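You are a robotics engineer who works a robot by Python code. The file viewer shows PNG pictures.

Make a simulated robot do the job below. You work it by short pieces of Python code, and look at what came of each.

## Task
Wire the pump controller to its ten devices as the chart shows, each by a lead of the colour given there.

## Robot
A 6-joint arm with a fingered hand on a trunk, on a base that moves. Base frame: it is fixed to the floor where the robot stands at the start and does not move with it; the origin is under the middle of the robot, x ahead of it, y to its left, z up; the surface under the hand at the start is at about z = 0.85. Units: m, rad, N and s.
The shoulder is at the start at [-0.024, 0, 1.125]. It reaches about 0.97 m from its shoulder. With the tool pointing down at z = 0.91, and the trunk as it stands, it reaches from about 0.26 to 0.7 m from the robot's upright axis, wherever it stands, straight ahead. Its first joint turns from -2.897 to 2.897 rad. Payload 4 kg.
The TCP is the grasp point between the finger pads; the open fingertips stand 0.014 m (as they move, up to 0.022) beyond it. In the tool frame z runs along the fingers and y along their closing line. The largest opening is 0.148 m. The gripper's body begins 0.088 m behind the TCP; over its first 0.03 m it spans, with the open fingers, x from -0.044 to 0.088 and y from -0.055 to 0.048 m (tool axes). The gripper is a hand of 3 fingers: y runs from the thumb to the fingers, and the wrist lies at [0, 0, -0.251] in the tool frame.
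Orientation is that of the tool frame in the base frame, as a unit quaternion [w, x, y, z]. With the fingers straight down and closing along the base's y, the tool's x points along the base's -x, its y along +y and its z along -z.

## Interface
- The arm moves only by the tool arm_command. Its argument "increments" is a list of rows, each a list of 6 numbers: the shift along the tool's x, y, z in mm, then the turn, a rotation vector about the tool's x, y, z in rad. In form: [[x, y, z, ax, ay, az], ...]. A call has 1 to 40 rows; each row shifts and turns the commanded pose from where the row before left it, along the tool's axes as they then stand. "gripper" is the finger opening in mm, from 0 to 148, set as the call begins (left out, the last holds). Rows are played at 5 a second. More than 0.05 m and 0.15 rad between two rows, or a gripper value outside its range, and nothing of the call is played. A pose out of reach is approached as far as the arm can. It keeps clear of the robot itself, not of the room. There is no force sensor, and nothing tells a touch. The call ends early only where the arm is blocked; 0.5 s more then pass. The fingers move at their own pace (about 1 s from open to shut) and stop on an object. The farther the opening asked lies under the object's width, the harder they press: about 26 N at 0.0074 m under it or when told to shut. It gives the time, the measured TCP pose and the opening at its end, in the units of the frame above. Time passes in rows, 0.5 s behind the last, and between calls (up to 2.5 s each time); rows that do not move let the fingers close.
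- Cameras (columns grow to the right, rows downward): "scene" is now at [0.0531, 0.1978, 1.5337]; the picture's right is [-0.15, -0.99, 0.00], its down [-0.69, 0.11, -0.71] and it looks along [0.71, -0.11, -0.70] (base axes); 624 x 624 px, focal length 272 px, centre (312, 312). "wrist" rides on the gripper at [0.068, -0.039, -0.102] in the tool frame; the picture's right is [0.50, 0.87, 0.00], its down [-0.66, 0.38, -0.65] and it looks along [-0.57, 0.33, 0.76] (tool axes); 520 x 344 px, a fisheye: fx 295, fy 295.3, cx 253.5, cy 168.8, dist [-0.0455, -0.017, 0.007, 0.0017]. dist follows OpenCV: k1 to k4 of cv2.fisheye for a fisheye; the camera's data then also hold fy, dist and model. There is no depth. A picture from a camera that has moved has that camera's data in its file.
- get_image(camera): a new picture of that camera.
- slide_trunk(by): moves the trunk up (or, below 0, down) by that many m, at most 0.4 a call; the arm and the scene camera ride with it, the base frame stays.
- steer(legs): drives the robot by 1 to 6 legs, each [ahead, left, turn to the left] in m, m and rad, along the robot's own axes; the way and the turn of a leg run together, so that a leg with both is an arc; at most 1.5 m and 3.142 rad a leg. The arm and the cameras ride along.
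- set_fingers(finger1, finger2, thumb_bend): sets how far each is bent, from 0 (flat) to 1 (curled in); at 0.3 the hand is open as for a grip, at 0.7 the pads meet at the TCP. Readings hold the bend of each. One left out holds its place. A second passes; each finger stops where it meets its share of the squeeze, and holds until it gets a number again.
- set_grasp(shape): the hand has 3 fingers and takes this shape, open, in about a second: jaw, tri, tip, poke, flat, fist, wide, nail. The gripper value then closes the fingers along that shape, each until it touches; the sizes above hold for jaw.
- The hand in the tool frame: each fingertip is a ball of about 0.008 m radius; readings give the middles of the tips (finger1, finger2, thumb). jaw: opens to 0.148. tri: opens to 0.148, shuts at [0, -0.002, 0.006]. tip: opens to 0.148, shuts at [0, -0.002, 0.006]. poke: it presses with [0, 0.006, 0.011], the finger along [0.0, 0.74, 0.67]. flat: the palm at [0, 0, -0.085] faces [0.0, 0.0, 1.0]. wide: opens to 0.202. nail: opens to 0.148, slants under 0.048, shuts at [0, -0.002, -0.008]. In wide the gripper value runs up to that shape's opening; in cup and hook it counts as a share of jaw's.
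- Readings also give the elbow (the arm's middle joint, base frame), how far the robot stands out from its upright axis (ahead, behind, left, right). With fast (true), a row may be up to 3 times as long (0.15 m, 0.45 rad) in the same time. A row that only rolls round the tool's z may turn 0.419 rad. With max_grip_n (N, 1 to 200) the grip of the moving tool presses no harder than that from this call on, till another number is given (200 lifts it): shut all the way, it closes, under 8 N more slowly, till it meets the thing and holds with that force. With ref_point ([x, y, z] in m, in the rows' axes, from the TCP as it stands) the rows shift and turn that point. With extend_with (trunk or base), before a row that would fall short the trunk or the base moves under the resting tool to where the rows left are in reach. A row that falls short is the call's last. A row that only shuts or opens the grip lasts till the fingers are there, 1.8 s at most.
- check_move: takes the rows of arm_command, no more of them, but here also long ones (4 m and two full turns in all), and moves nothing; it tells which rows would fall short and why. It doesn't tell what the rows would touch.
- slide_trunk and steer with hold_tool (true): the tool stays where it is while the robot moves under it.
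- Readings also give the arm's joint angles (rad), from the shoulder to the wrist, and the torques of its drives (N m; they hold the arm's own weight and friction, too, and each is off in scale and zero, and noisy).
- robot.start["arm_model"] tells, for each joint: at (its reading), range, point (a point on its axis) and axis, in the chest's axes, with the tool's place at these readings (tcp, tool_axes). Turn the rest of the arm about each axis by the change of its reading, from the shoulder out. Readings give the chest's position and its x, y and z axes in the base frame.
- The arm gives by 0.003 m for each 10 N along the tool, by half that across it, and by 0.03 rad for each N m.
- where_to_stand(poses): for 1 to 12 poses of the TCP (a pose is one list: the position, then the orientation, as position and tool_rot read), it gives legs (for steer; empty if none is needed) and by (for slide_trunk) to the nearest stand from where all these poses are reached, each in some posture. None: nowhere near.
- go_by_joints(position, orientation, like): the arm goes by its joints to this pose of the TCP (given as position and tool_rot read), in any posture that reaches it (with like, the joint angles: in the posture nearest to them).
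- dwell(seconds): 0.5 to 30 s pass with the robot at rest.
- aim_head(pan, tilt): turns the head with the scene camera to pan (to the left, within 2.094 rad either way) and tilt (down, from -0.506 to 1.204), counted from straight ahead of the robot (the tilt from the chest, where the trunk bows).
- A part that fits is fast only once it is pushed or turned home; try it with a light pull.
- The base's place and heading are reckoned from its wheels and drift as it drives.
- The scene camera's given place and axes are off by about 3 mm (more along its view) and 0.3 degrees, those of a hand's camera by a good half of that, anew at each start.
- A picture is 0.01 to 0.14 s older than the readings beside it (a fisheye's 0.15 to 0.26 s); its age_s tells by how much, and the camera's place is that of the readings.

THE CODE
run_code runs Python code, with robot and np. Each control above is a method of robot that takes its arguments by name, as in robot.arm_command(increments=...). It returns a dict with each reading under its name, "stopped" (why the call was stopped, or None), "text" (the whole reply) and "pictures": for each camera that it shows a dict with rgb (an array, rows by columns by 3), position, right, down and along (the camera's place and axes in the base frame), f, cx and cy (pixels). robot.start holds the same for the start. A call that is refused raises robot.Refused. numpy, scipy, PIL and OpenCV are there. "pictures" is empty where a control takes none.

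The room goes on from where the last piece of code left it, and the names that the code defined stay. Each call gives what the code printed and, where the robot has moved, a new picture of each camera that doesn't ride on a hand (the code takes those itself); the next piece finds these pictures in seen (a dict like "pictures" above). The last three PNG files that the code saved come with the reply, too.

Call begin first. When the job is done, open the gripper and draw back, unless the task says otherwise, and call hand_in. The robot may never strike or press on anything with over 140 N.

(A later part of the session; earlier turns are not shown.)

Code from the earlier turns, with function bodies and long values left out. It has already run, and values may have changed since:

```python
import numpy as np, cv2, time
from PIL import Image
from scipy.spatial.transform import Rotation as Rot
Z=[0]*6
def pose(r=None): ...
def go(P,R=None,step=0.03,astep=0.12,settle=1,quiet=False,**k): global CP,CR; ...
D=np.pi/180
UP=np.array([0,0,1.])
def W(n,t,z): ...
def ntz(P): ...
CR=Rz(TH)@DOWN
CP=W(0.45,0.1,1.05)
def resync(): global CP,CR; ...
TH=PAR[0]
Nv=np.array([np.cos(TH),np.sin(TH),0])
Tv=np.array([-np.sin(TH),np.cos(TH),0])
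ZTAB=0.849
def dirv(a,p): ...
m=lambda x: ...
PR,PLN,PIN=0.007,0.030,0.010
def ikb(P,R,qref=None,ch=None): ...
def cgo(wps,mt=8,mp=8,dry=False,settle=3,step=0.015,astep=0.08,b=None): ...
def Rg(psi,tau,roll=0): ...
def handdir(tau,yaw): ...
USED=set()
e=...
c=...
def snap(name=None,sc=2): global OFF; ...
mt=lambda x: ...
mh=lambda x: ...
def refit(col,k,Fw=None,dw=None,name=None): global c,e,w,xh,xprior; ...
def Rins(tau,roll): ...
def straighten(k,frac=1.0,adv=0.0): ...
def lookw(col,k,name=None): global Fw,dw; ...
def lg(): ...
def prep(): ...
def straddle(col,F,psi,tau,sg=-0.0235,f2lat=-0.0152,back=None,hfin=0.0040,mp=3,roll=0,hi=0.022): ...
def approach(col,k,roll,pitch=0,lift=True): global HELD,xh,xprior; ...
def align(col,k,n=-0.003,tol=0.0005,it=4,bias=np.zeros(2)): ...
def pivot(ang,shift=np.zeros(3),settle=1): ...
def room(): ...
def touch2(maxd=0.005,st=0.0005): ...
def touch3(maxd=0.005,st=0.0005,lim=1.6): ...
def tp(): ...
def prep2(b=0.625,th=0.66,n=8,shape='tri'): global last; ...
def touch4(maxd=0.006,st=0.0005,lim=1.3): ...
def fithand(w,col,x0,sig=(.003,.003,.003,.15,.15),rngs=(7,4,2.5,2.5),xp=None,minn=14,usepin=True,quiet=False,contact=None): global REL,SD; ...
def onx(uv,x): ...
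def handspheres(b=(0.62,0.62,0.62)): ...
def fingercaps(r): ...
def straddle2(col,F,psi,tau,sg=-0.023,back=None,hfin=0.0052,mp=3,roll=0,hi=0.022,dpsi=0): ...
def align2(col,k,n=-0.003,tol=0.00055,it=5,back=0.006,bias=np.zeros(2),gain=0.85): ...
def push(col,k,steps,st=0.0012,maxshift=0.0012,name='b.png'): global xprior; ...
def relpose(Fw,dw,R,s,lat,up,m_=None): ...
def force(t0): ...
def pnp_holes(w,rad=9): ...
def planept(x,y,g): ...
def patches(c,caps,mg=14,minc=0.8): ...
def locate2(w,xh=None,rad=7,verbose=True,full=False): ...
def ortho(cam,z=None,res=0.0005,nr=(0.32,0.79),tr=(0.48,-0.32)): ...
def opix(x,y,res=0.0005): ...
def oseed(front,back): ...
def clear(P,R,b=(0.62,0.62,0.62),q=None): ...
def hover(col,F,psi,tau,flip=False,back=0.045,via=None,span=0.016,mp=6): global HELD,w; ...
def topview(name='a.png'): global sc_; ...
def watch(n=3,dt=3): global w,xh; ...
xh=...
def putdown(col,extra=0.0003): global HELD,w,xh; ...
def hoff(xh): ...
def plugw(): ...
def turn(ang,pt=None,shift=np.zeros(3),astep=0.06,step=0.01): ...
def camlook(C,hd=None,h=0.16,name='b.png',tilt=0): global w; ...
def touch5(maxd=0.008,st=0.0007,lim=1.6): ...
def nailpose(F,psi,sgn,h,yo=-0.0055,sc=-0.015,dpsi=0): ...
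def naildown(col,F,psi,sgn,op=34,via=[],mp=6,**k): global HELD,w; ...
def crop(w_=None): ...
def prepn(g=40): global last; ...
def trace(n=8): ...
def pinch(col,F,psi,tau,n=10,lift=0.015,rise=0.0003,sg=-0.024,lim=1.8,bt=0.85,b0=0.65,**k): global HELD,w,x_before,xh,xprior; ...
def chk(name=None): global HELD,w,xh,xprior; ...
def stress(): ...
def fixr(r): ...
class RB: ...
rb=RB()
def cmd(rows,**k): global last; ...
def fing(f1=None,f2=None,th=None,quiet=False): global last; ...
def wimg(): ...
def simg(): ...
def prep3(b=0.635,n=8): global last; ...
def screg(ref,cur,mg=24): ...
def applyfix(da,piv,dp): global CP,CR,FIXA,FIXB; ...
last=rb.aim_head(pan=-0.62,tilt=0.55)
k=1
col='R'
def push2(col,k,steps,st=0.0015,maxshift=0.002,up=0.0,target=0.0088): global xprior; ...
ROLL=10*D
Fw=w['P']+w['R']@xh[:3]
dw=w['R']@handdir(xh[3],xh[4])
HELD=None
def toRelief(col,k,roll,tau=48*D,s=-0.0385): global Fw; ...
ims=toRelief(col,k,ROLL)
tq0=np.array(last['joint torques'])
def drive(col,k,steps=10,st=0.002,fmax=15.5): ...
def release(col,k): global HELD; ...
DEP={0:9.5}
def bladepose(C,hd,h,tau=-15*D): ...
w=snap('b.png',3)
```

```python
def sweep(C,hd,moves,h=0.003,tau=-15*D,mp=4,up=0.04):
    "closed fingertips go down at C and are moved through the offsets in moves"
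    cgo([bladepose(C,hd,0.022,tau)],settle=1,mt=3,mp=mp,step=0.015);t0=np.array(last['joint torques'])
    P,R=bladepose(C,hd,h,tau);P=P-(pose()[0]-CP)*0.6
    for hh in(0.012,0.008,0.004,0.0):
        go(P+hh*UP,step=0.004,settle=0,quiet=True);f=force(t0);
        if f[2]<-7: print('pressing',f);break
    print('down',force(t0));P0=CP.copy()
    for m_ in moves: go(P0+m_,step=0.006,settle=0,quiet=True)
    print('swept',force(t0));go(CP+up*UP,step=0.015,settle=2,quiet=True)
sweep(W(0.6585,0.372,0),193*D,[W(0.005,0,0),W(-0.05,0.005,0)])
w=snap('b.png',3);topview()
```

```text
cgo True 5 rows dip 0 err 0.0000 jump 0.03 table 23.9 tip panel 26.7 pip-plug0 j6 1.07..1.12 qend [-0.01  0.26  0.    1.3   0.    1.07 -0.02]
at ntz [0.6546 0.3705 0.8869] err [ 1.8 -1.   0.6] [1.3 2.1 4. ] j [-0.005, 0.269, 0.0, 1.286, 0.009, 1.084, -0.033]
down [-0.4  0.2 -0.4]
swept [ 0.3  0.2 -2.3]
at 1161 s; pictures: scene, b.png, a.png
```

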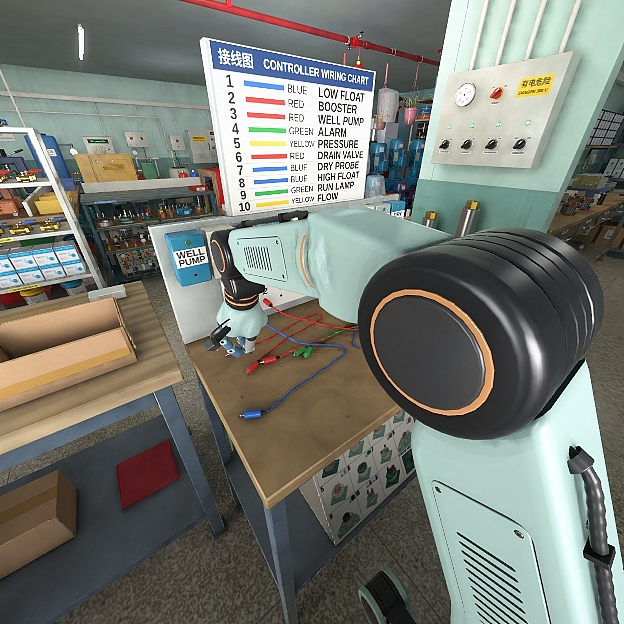

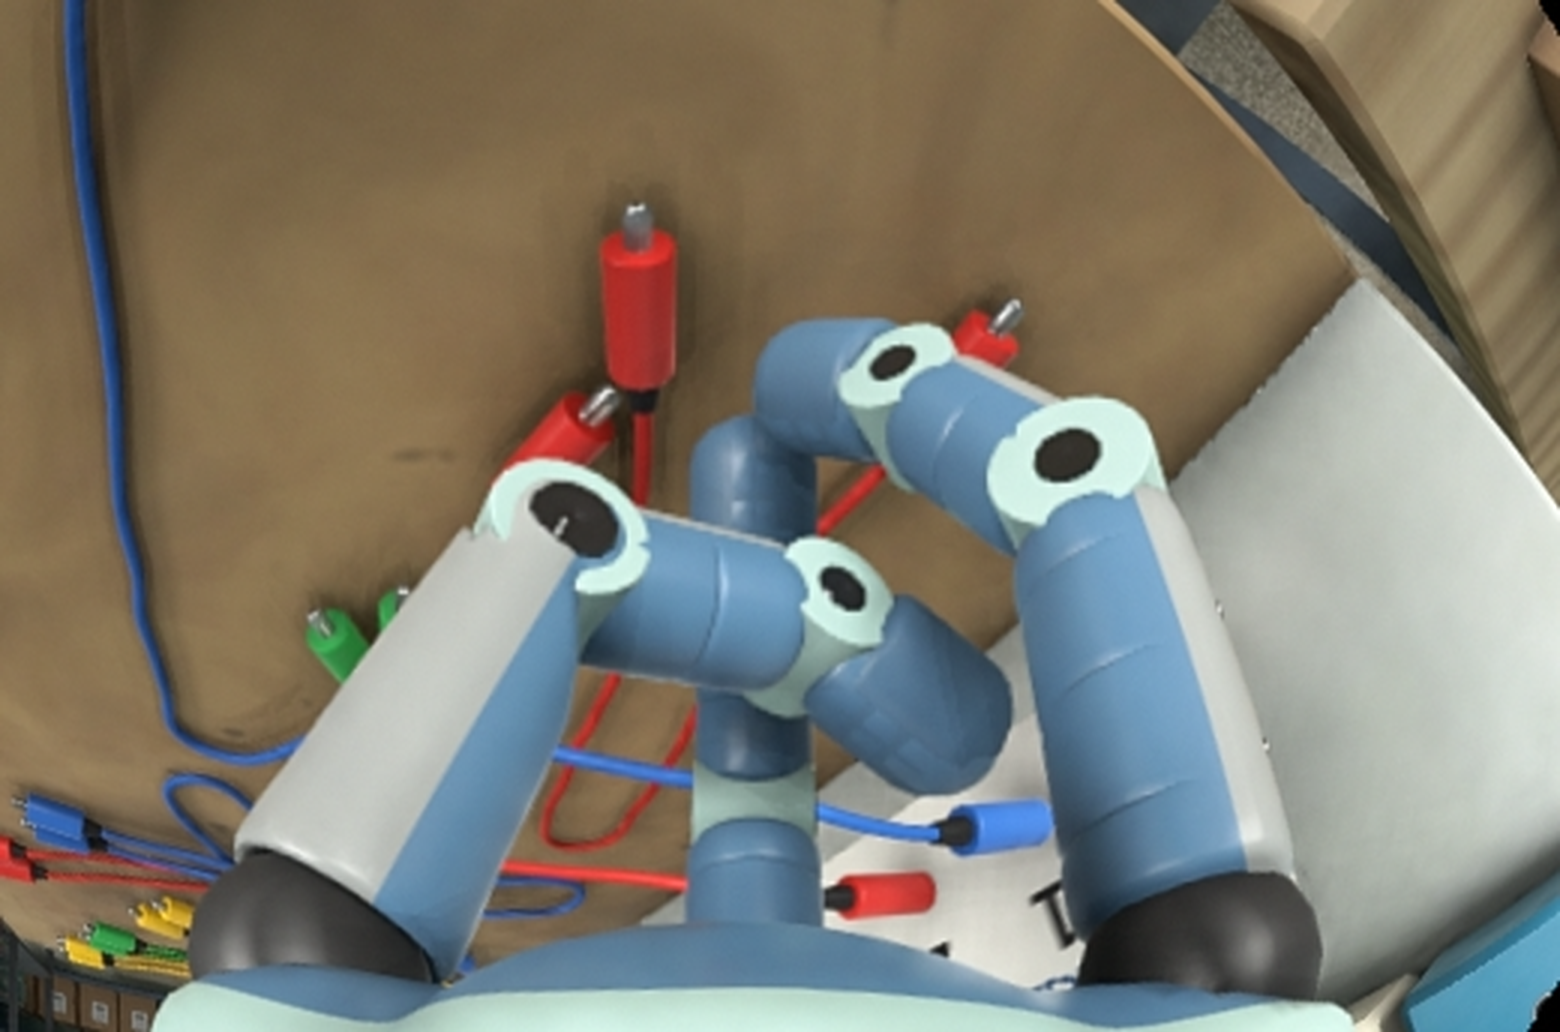

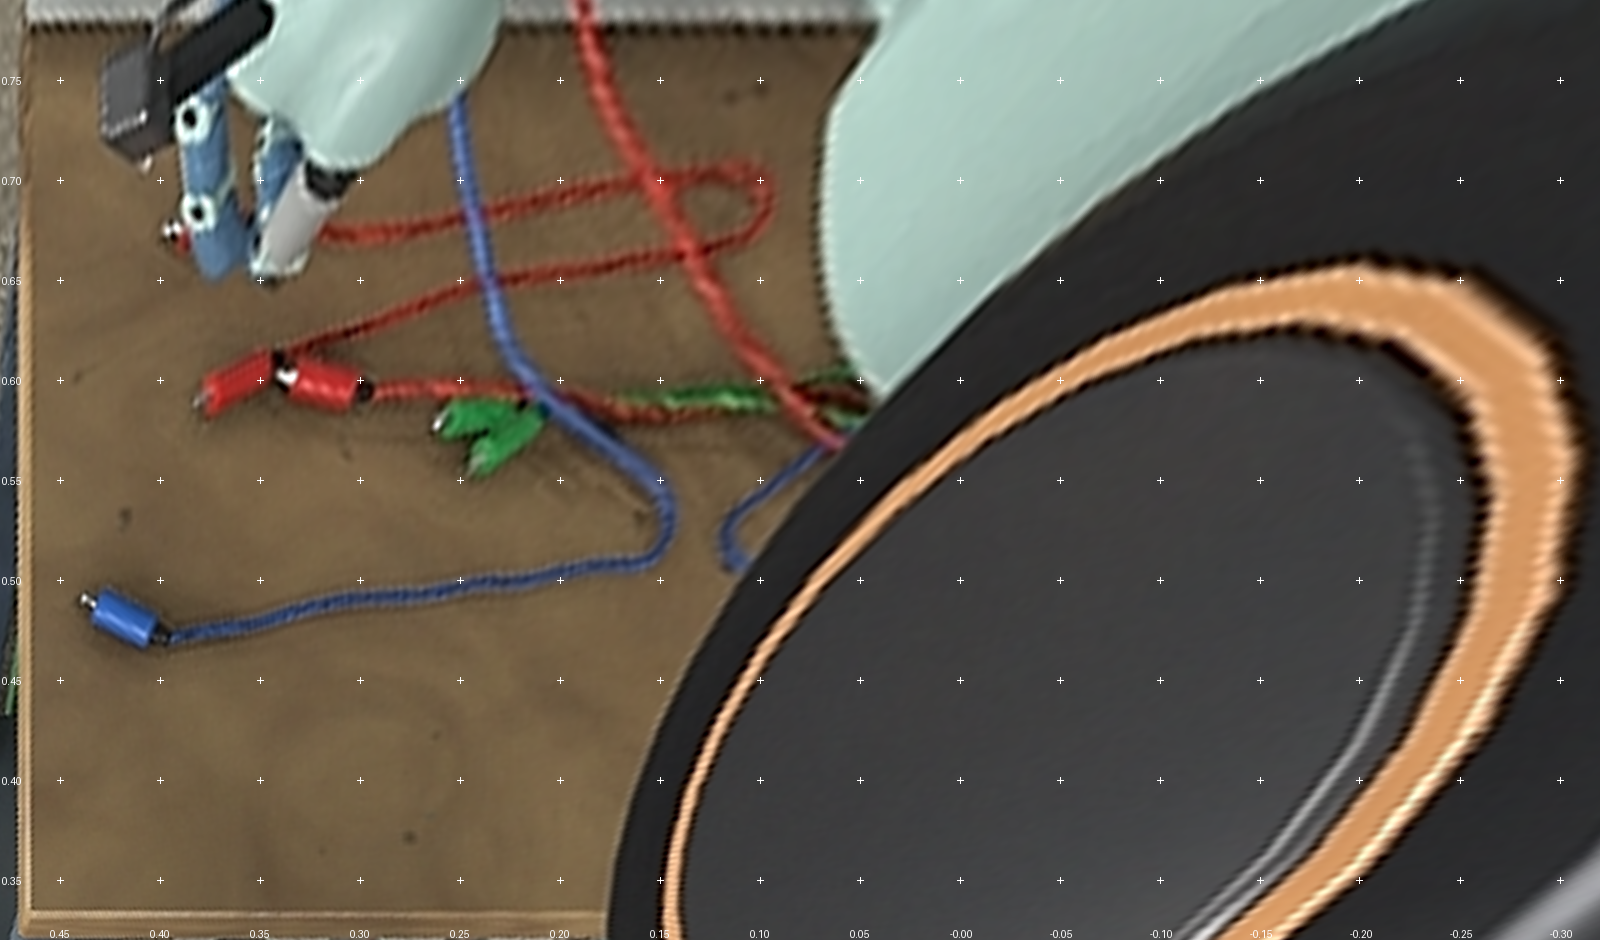

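```python
def tonail(op=34):
    global last
    last=rb.set_grasp(shape='nail');cmd([Z]*6,gripper=op,max_grip_n=20)
    for i in range(10):
        t_=np.array(last['fingertips'])
        if t_[2,1]<-0.015 and abs(t_[2,2]+0.008)<0.004: break
        cmd([Z]*3)
def nailgrab(col,F,psi,sgn,via=[],**k):
    global NS
    F,psi=naildown(col,F,psi,sgn,via=via,**k);NS=sgn
    cmd([Z]*6,gripper=0,max_grip_n=6);go(CP+0.004*UP,step=0.002,settle=0,quiet=True);cmd([Z]*3,max_grip_n=15);go(CP+0.014*UP,step=0.007,settle=1,quiet=True)
    lg();print('gap',last['finger_gap']);snap('b.png',3)
    if last['finger_gap']<0.006: raise RuntimeError('nail grip empty')
def npose(n,t,h,hd):
    R=Rg(hd*D+NS*np.pi/2,0);return W(n,t,0.851+h)-R@np.array([0,-0.004,0]),R
def carry(wps,mp=6,step=0.012):
    cgo([npose(*p) for p in wps],mt=-8,mp=mp,settle=1,step=step,astep=0.1,b=(0.6,0.6,0.6))
    if last['finger_gap']<0.006: raise RuntimeError('nail grip lost')
def naildrop(up=0.04):
    go(np.array([CP[0],CP[1],0.8525-(pose()[0][2]-CP[2])]),step=0.005,settle=1,quiet=True);cmd([Z]*3,gripper=30);go(CP+up*UP,step=0.01,settle=1,quiet=True)
go(CP+0.02*UP-0.02*Nv,settle=0,quiet=True);tonail()
nailgrab('R',W(0.591,0.377,ZTAB+PR),130*D,1)
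```

```text
cgo True 6 rows dip 0 err 0.0000 jump 0.09 table 32.5 dip panel 47.0 pip-plug0 j6 1.12..1.38 qend [-0.    0.31  0.    1.21 -0.    1.38 -0.5 ]
at ntz [0.6052 0.3653 0.8858] err [ 2.4 -0.7  0.8] [ 6.2  3.8 -2.1] j [0.003, 0.312, 0.0, 1.194, 0.007, 1.393, -0.503]
coarse 1.00 moved 1.1 mm
fit ntz [0.5935 0.3753 0.8545] psi 129.8 pitch -0.3 {0: (48, 0.09), 1: (6, 0.03), 2: (7, 0.13), 4: (4, 1.1)}
fit ntz [0.5933 0.3756 0.8538] psi 129.1 pitch -1.7 {0: (42, 0.12), 1: (6, 0.03), 2: (7, 0.82), 4: (6, 0.3)}
touch after 5.6 mm [0.84 1.47 0.14] z 0.8511
   1174.6 [0.66, 0.65, 0.54] [[22.0, 12.0, -8.8], [-22.3, 13.7, -7.5], [-0.2, -24.7, -8.4]] [-0.94, -18.74, 0.31, -6.19, 0.2, 0.12, 0.02]
   1179.0 [0.74, 0.74, 0.58] [[8.1, 5.9, -9.7], [-8.8, 5.9, -11.1], [-0.2, -16.4, -9.1]] [-0.57, -19.51, 0.53, -7.36, 0.17, 0.02, 0.04]
gap 0.0144
at 1179 s; pictures: scene, a.png, b.png
```

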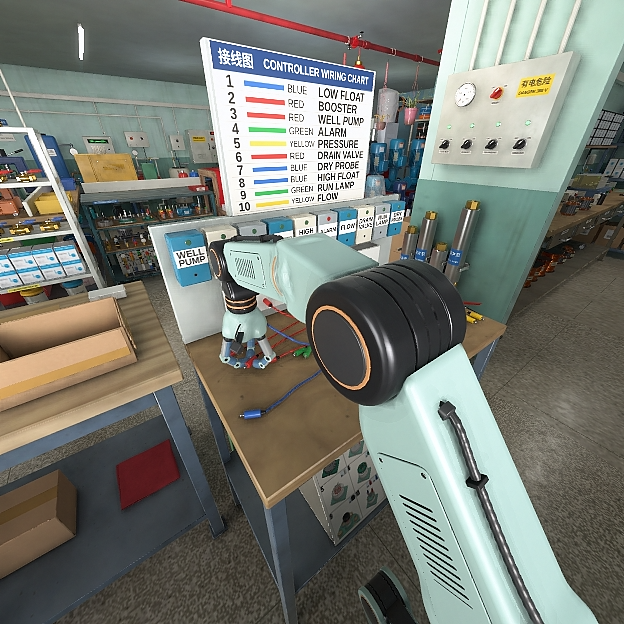

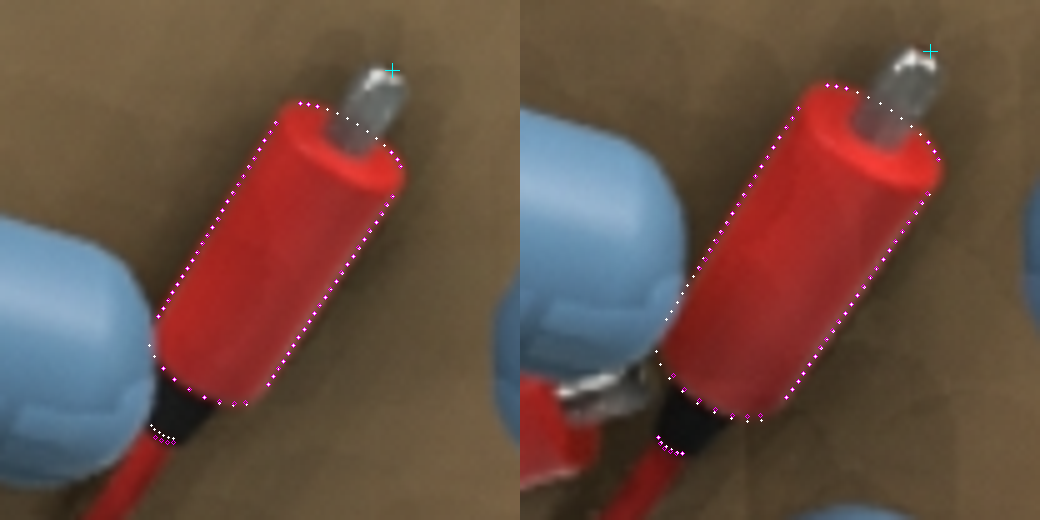

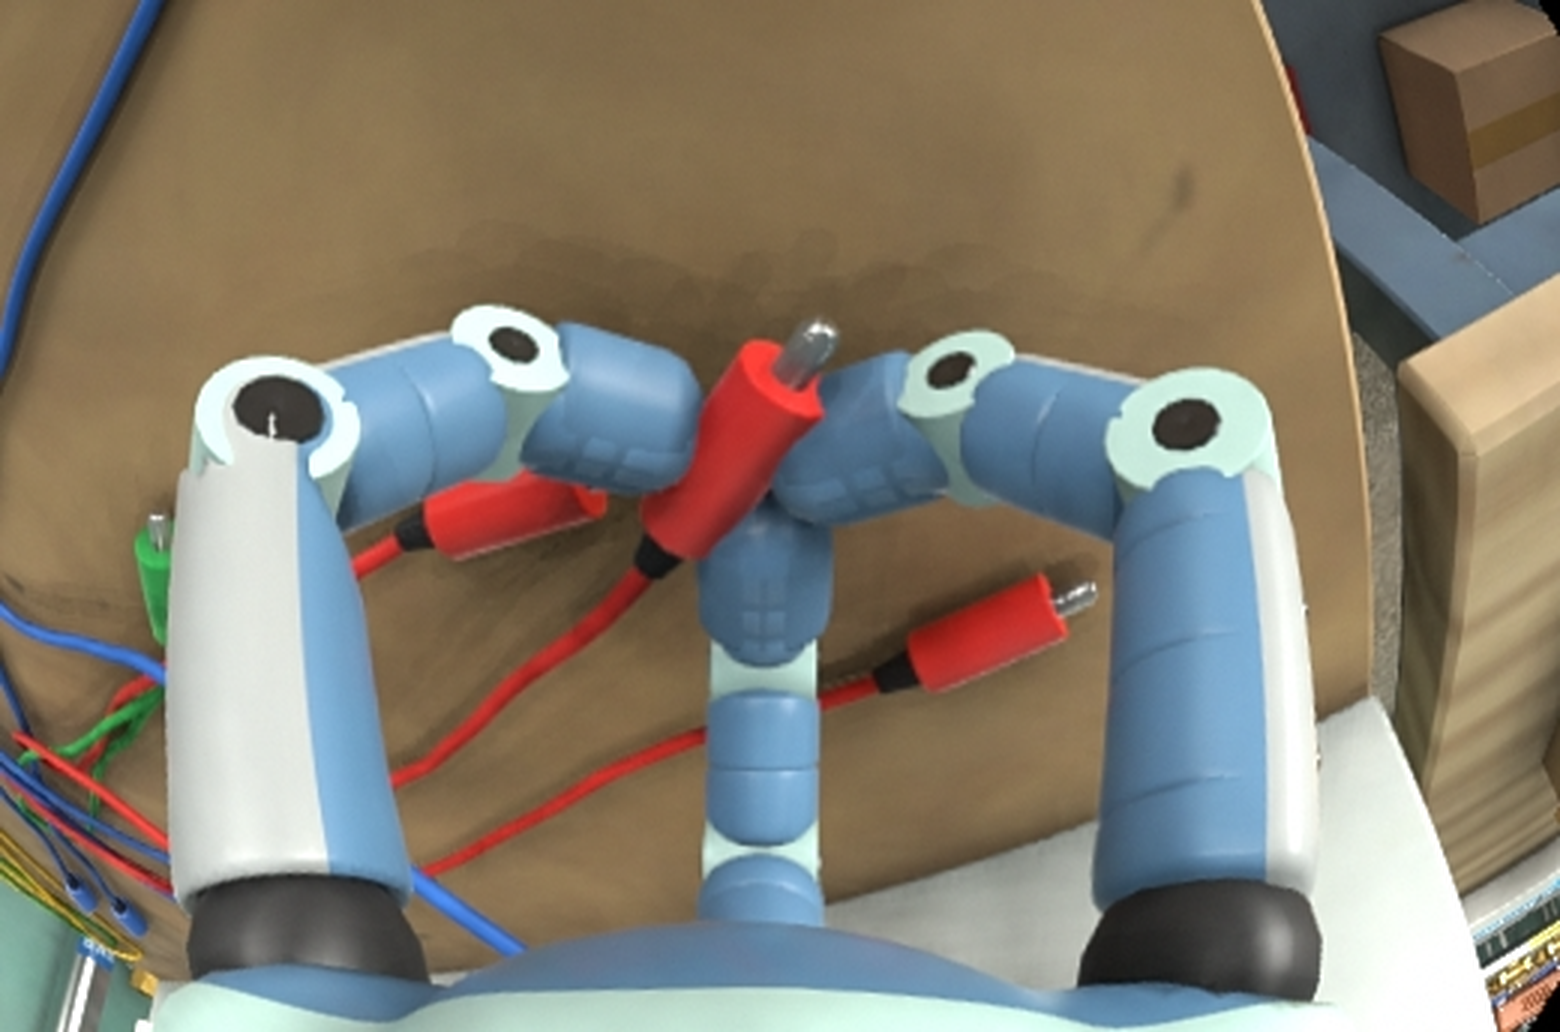

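```python
carry([(0.59,0.39,0.06,135),(0.54,0.42,0.07,165),(0.42,0.40,0.06,195),(0.375,0.33,0.02,245)])
naildrop();w=snap('b.png',3)
go(CP+W(0.0,0.1,0.08),step=0.03,settle=1,quiet=True);topview()
```

```text
cgo True 31 rows dip 0 err 0.0000 jump 0.13 table 18.5 dip panel 52.5 pip-plug0 j6 1.11..1.43 qend [ 0.13 -0.29  0.    2.08  0.03  1.11 -2.65]
at ntz [0.3732 0.3321 0.8719] err [1.4 0.  0.9] [-3.4 -2.2  4.9] j [0.12, -0.295, 0.0, 2.072, 0.03, 1.119, -2.642]
at 1191 s; pictures: scene, b.png, a.png
```

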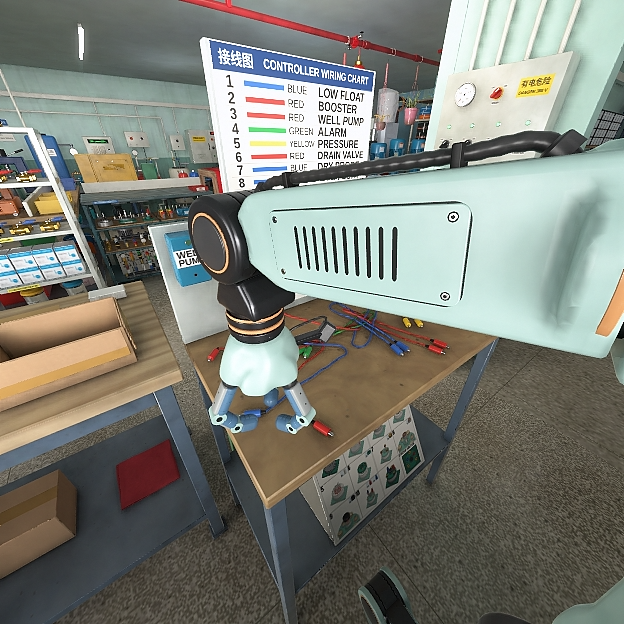

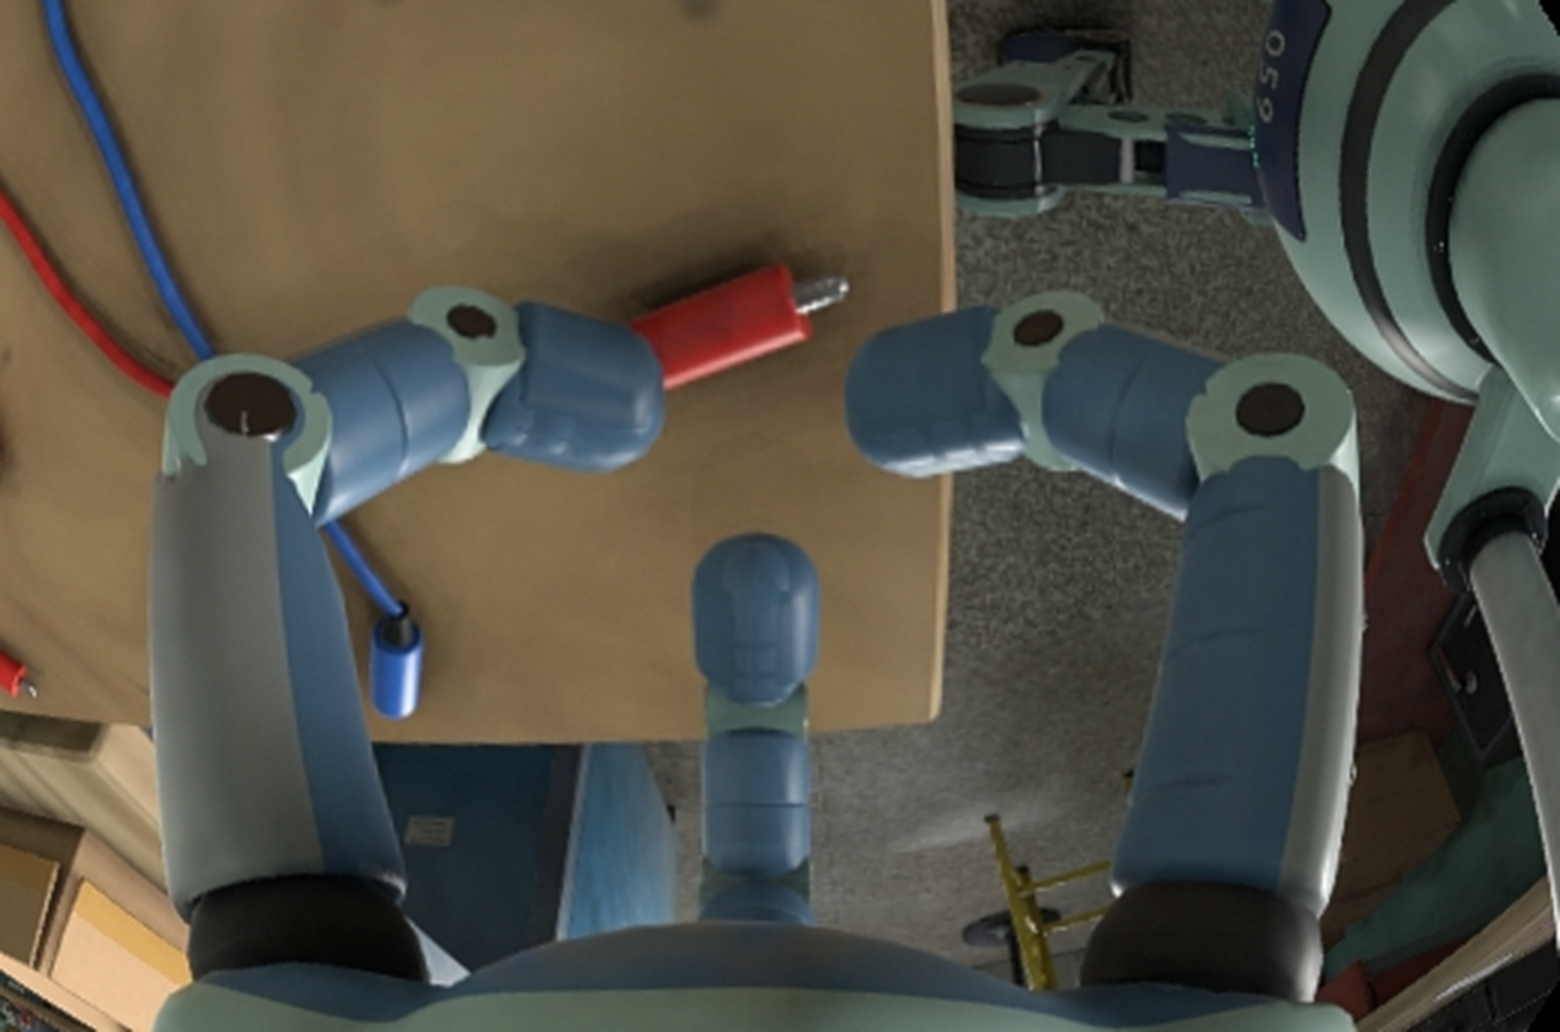

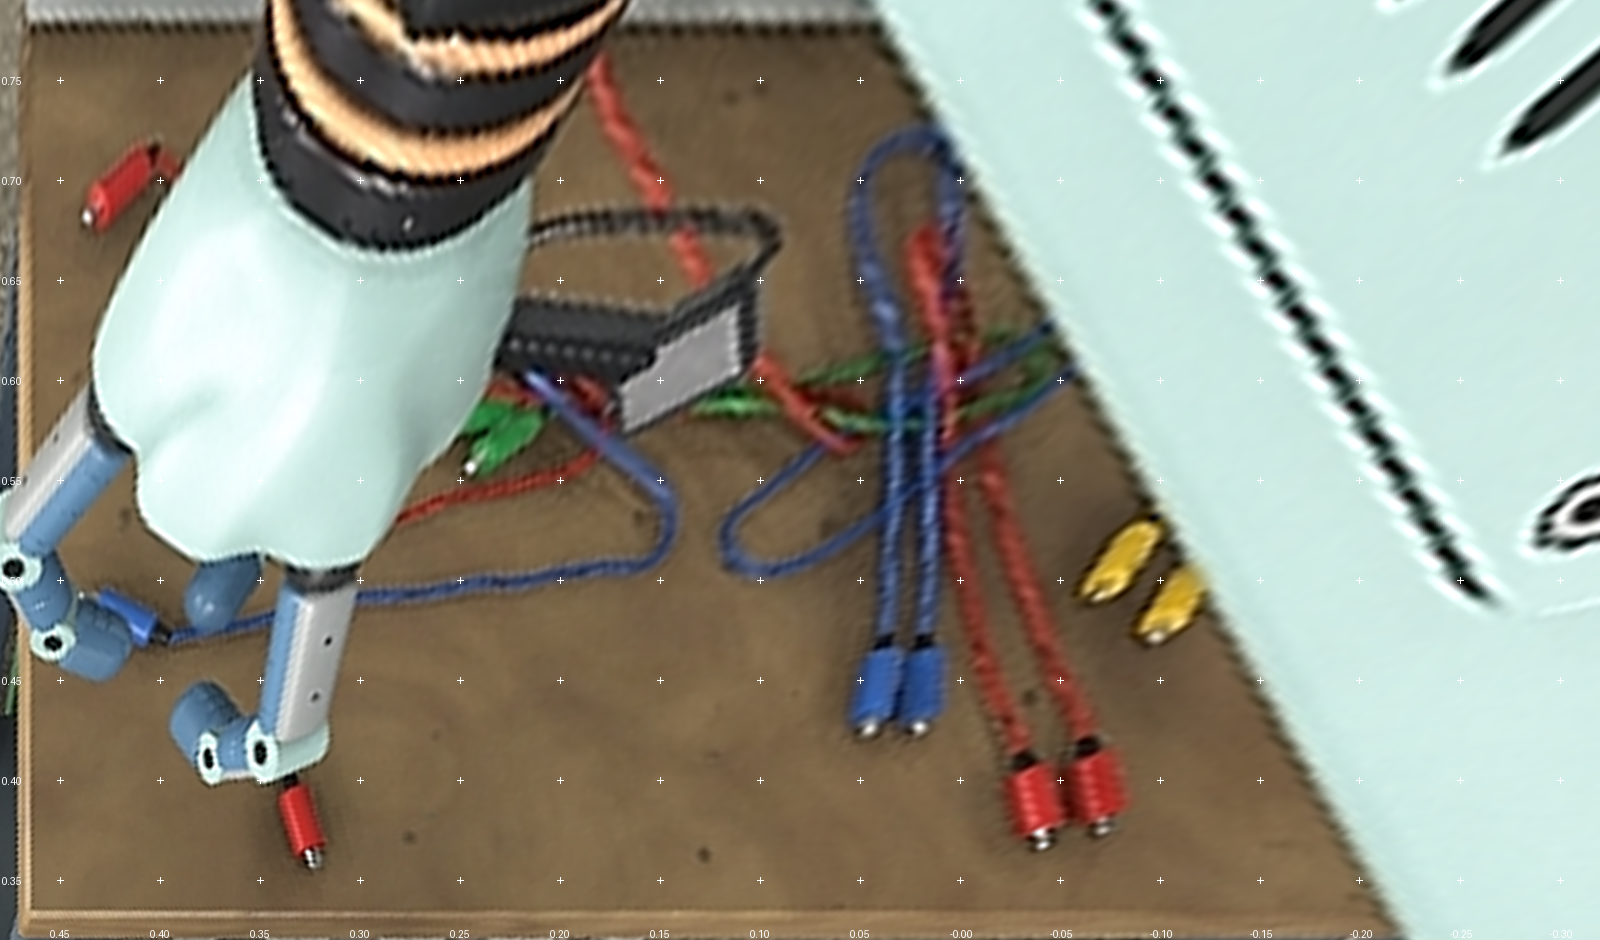

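```python
def tbase(): return float(np.array(last['chest position'])@Tv)
def park(name='a.png'):
    z=max(CP[2],0.97);P=W(0.17,tbase()-0.36,1.0)
    cgo([(np.array([CP[0],CP[1],z]),CR),(W(0.36,tbase()-0.2,1.0),Rg(TH+150*D,0)),(P,Rg(TH+120*D,0))],step=0.035,astep=0.14,settle=1);topview(name)
park()
```

```text
cgo True 31 rows dip 0 err 0.0000 jump 0.11 table 119.1 dip panel 280.4 pip-plug0 j6 1.41..1.53 qend [ 1.44 -0.06  0.    1.64  0.24  1.53 -0.41]
at ntz [0.3647 0.2588 0.993 ] err [141. 284.  -7.] [  11.5   -5.1 1569.6] j [0.436, -0.314, 0.0, 1.758, 0.11, 1.478, -0.962]
at 1195 s; pictures: scene, a.png
```

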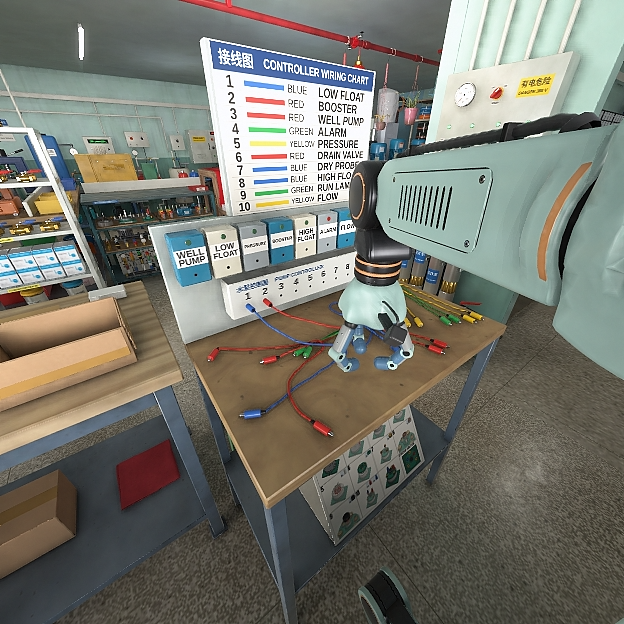

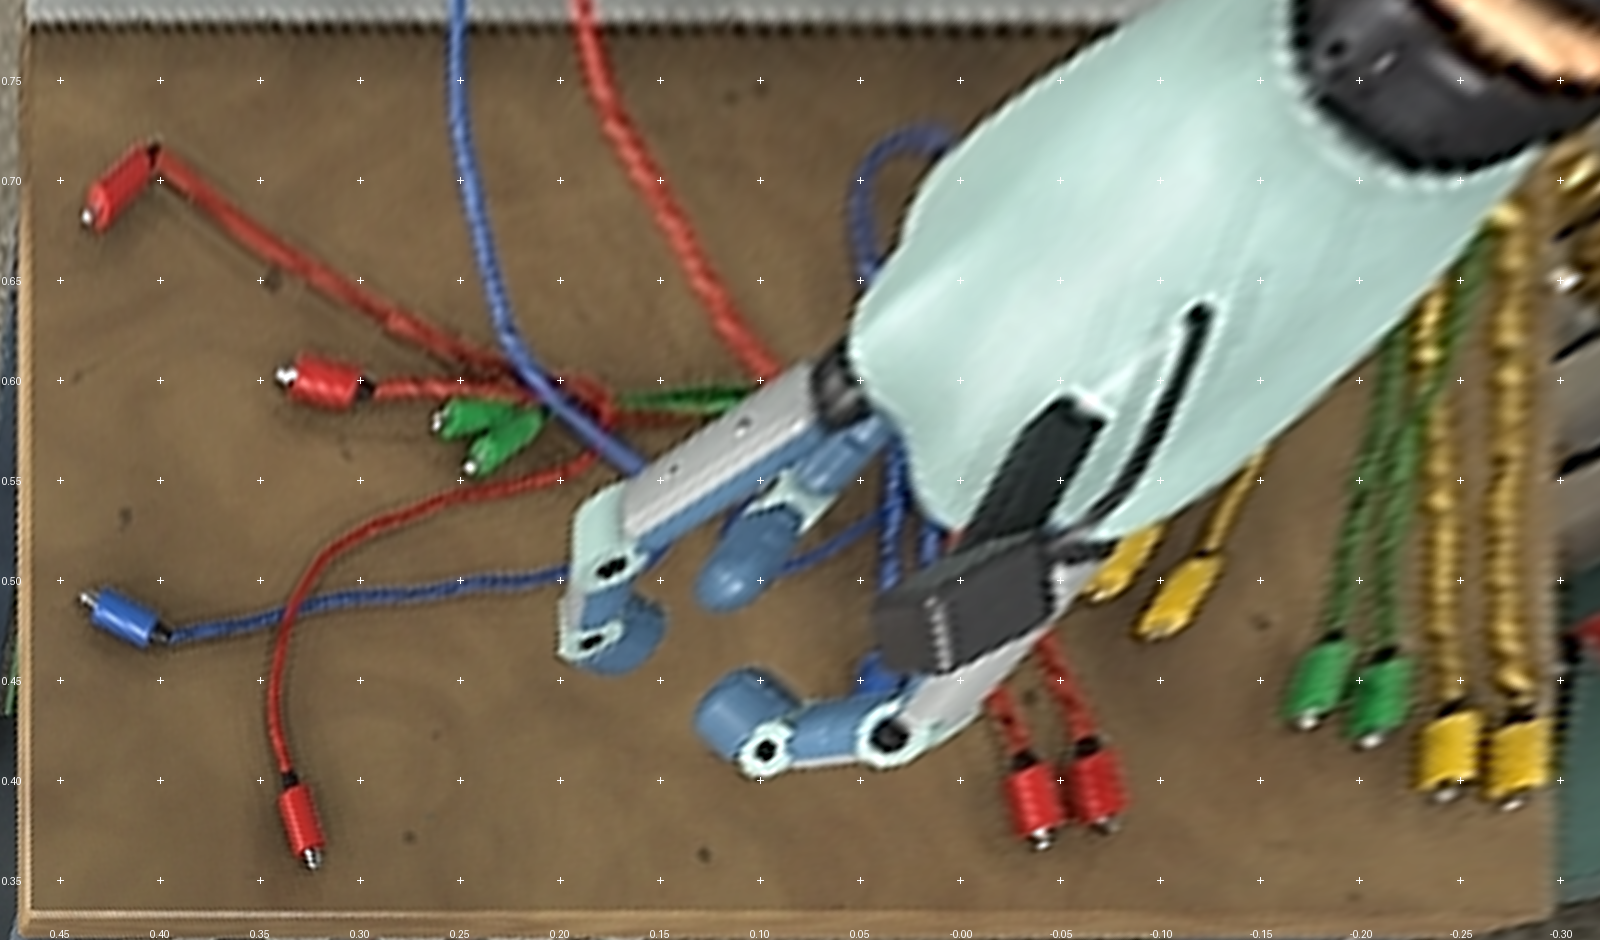

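```python
print(last['text'],last['stopped'])
```

```text
time_s: 1195.1
position: [0.3067, 0.326, 0.993]
tool_rot: [-0.004, 0.413, 0.911, 0.004]
finger_gap: 0.0296
shape: nail
bend: [0.67, 0.67, 0.55]
fingertips: [[0.0197, 0.0105, -0.0081], [-0.0197, 0.0111, -0.0087], [0.0003, -0.0231, -0.0079]]
joint angles: [0.436, -0.314, 0.0, 1.758, 0.11, 1.478, -0.962]
joint torques: [-0.75, -7.22, 0.4, -7.87, -0.02, -0.03, 0.04]
elbow: [-0.0325, 0.4039, 1.2385]
out of reach, approached as far as the arm can: row 16 (row 16: the arm would meet the robot's body; short by 0.008 m and 0.087 rad)
joints allow a turn about the tool's z of: [0.0, -1.92]
trunk travel left (down, up): [-0.018, 0.299]
robot x, y, heading: [-0.0291, 0.3662, 0.191]
stands out: [0.392, 0.31, 0.367, 0.26]
chest position: [-0.0742, 0.362, 0.8719]
chest axes: [[0.9521, 0.1856, -0.2431], [-0.1914, 0.9815, 0.0], [0.2386, 0.0465, 0.97]]
head pan, tilt: [-0.621, 0.55] None
at 1195 s; pictures: none, as the robot has not moved
```

```python
def cmd(rows,**k):
    global last
    last=rb.arm_command(increments=[[float(x) for x in r] for r in rows],**k)
    if not last['stopped']:
        l=[s_ for s_ in last['text'].split('\n') if 'out of reach' in s_ or 'cut short' in s_ or 'blocked' in s_]
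        if l: last['stopped']=l[0]
    if last['stopped']: print('STOPPED:',last['stopped'])
    return last
resync()
def nailpose(F,psi,sgn,h,yo=-0.0055,sc=-0.015,dpsi=0,lean=0):
    R=Rot.from_rotvec(-Tv*lean).as_matrix()@Rg(psi+sgn*np.pi/2+dpsi,0);C=F+sc*dirv(psi,0);C=np.array([C[0],C[1],ZTAB+0.009+h+0.02*abs(lean)])
    return C-R@np.array([0,yo,-0.008])-h*np.tan(lean)*Nv,R
F,psi=oseed((97,210),(145,157));print(ntz(F),psi/D)
for sg_ in(1,-1):
    P,R=nailpose(F,psi,sg_,0.0,lean=9*D);q,e_=ikb(P,R);print(sg_,np.round(q,2),e_,clear(P,R,(0.6,0.6,0.6),q),ntz(P-0.251*R[:,2]))
```

```text
resync [0.3049 0.3267 0.9929] [-1.5  0.6 -0.2]
[0.6871 0.4296 0.856 ] 149.32109021488654
1 [-0.1   0.54  0.    0.9  -0.04  1.3  -0.73] 1.3378493412462722e-07 (np.float64(-0.6), 'dip', np.float64(-19.7), 'pip') [0.6639 0.4236 1.1017]
-1 [-0.09  0.51  0.    0.96 -0.04  1.27  2.4 ] 4.5089580128378643e-08 (np.float64(-5.7), 'dip', np.float64(-48.2), 'cam') [0.6566 0.4154 1.1006]
at 1195 s; pictures: none, as the robot has not moved
```

```python
nailgrab('R',F,psi,1,via=[(W(0.45,0.33,0.98),CR),(W(0.6,0.41,0.93),nailpose(F,psi,1,0,lean=9*D)[1])],lean=9*D,mp=-25)
```

```text
cgo True 21 rows dip 0 err 0.0000 jump 0.10 table 34.4 dip panel -14.2 pip j6 1.27..1.47 qend [-0.11  0.52  0.    0.83 -0.04  1.39 -0.73]
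at ntz [0.6977 0.4237 0.8867] err [ 0.1  0.1 -2.1] [-4.9 -0.6  0.3] j [-0.108, 0.525, 0.0, 0.829, -0.049, 1.388, -0.733]
coarse 1.00 moved 0.7 mm
fit ntz [0.6874 0.4309 0.8549] psi 146.4 pitch 0.7 {0: (48, 0.11), 1: (6, -0.02), 2: (9, -0.1)}
fit ntz [0.6875 0.4316 0.8544] psi 146.5 pitch 1.8 {0: (46, 0.13), 1: (6, -0.04), 2: (6, -0.13), 4: (2, -0.11)}
touch after 7.0 mm [1.16 1.18 0.04] z 0.8530
   1207.4 [0.65, 0.65, 0.54] [[22.2, 11.3, -8.6], [-21.5, 12.2, -8.3], [-0.8, -25.1, -9.8]] [-1.12, -22.22, 0.49, -6.48, 0.19, -0.09, -0.01]
   1212.5 [0.75, 0.75, 0.58] [[7.0, 7.3, -11.3], [-6.1, 6.8, -9.8], [-0.9, -17.2, -9.2]] [-1.08, -22.6, 0.27, -7.73, 0.06, -0.08, 0.01]
gap 0.0129
at 1213 s; pictures: scene, a.png, b.png
```

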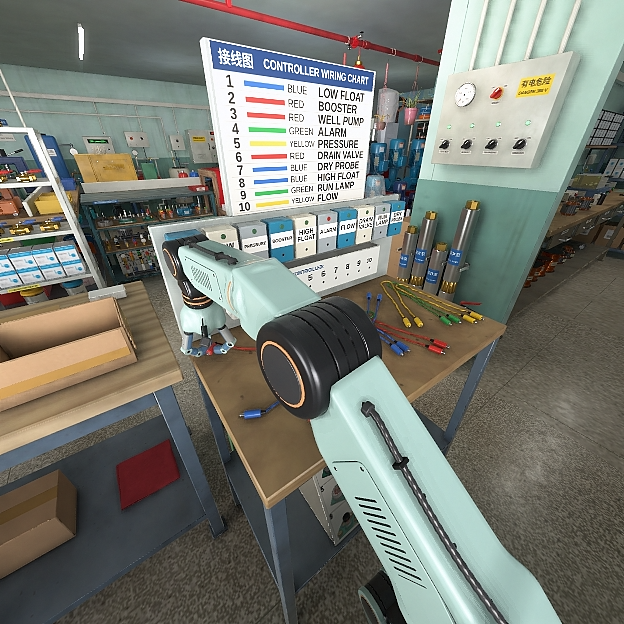

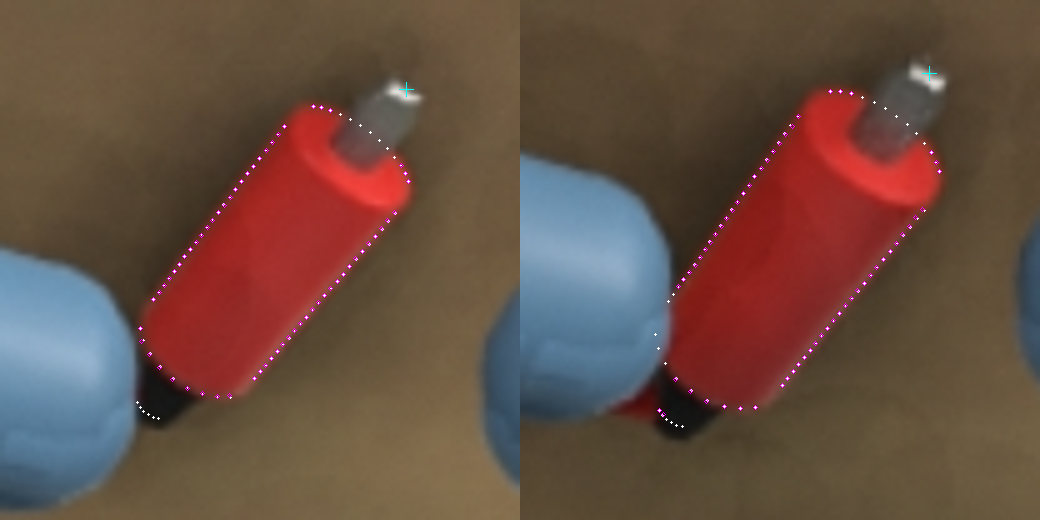

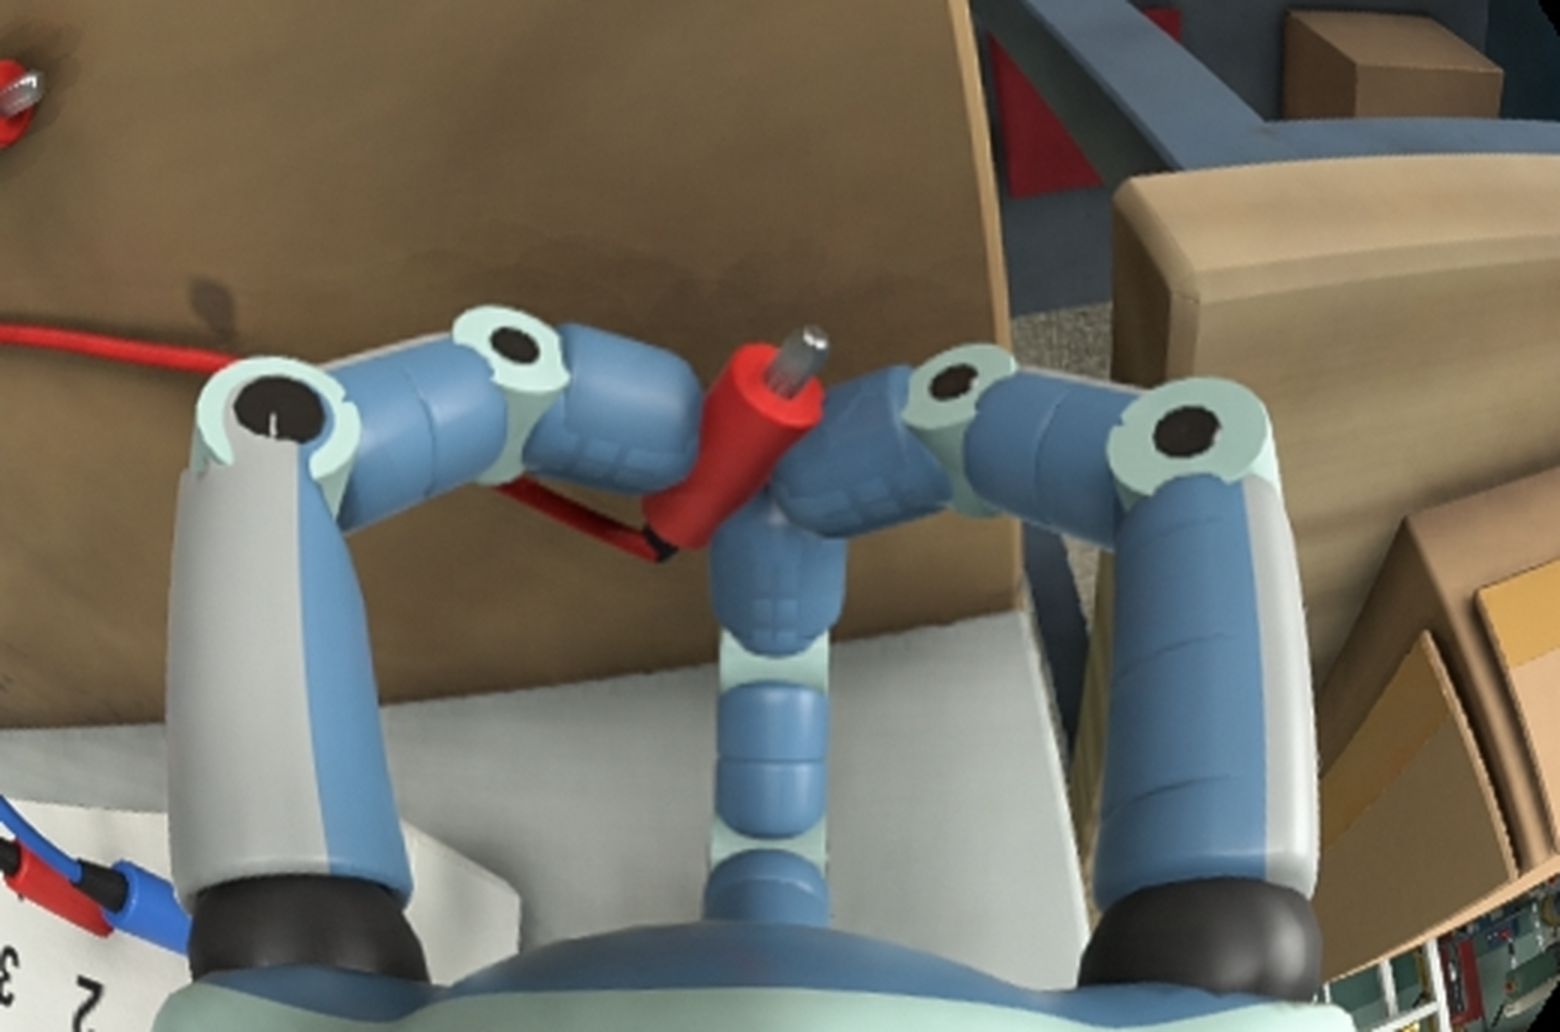

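```python
go(CP+W(-0.06,0.01,0.03),step=0.012,settle=0,quiet=True)
carry([(0.58,0.45,0.18,120),(0.48,0.46,0.34,100),(0.42,0.36,0.36,100)]);topview()
```

```text
cgo False 38 rows dip 0 err 0.1545 jump 0.30 table 58.2 dip panel 48.2 pip j6 1.31..2.01 qend [0.03 0.24 0.   0.17 0.01 2.01 0.  ]
Traceback (most recent call last):
  File "code185", line 2, in <module>
    carry([(0.58,0.45,0.18,120),(0.48,0.46,0.34,100),(0.42,0.36,0.36,100)]);topview()
    ~~~~~^^^^^^^^^^^^^^^^^^^^^^^^^^^^^^^^^^^^^^^^^^^^^^^^^^^^^^^^^^^^^^^^^^
  File "code179", line 17, in carry
    cgo([npose(*p) for p in wps],mt=-8,mp=mp,settle=1,step=step,astep=0.1,b=(0.6,0.6,0.6))
    ~~~^^^^^^^^^^^^^^^^^^^^^^^^^^^^^^^^^^^^^^^^^^^^^^^^^^^^^^^^^^^^^^^^^^^^^^^^^^^^^^^^^^^
  File "code30", line 42, in cgo
    if not ok: raise RuntimeError('plan rejected')
               ^^^^^^^^^^^^^^^^^^^^^^^^^^^^^^^^^^^
RuntimeError: plan rejected
at 1214 s; pictures: scene
```

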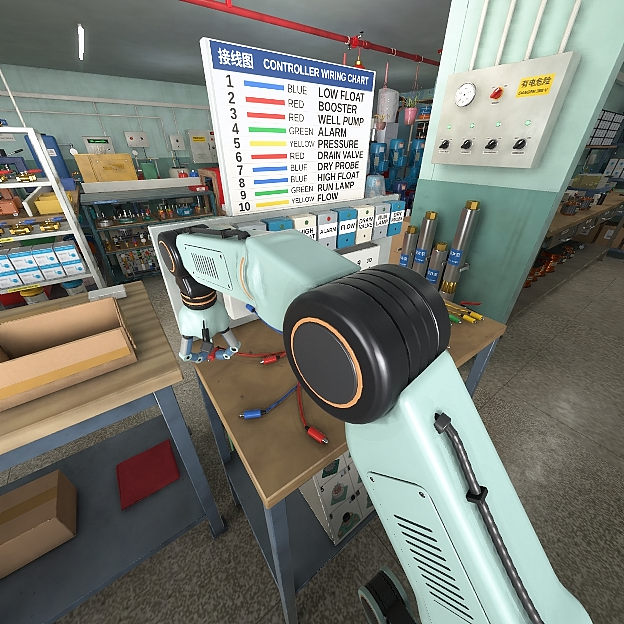

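```python
def trunk(by):
    global last
    last=rb.slide_trunk(by=by,hold_tool=True);print(last['trunk travel left (down, up)'],last['chest position'],[s_ for s_ in last['text'].split('\n') if 'short' in s_],np.round((pose()[0]-CP)*1000,1));cmd([Z]);resync()
trunk(0.25)
carry([(0.58,0.45,0.18,120),(0.48,0.46,0.33,100),(0.43,0.36,0.35,100)]);topview();print(last['elbow'])
```

```text
[-0.268, 0.049] [-0.08701042888278793, 0.35777795779344473, 1.1208] [] [ 0.  -0.9 -2.3]
resync [0.5416 0.5542 0.8983] [-0.1  1.1 -0.6]
cgo True 39 rows dip 0 err 0.0000 jump 0.04 table 54.6 dip panel 47.1 pip j6 0.75..1.37 qend [ 0.02 -0.05  0.    1.68  0.    1.37  0.  ]
at ntz [0.4334 0.3599 1.2025] err [-0.6 -0.1  1.5] [2.6 3.1 2.9] j [0.016, -0.049, 0.0, 1.682, 0.005, 1.367, 0.002]
[0.0137190431728472, 0.3791136897797869, 1.4856]
at 1228 s; pictures: scene, a.png
```

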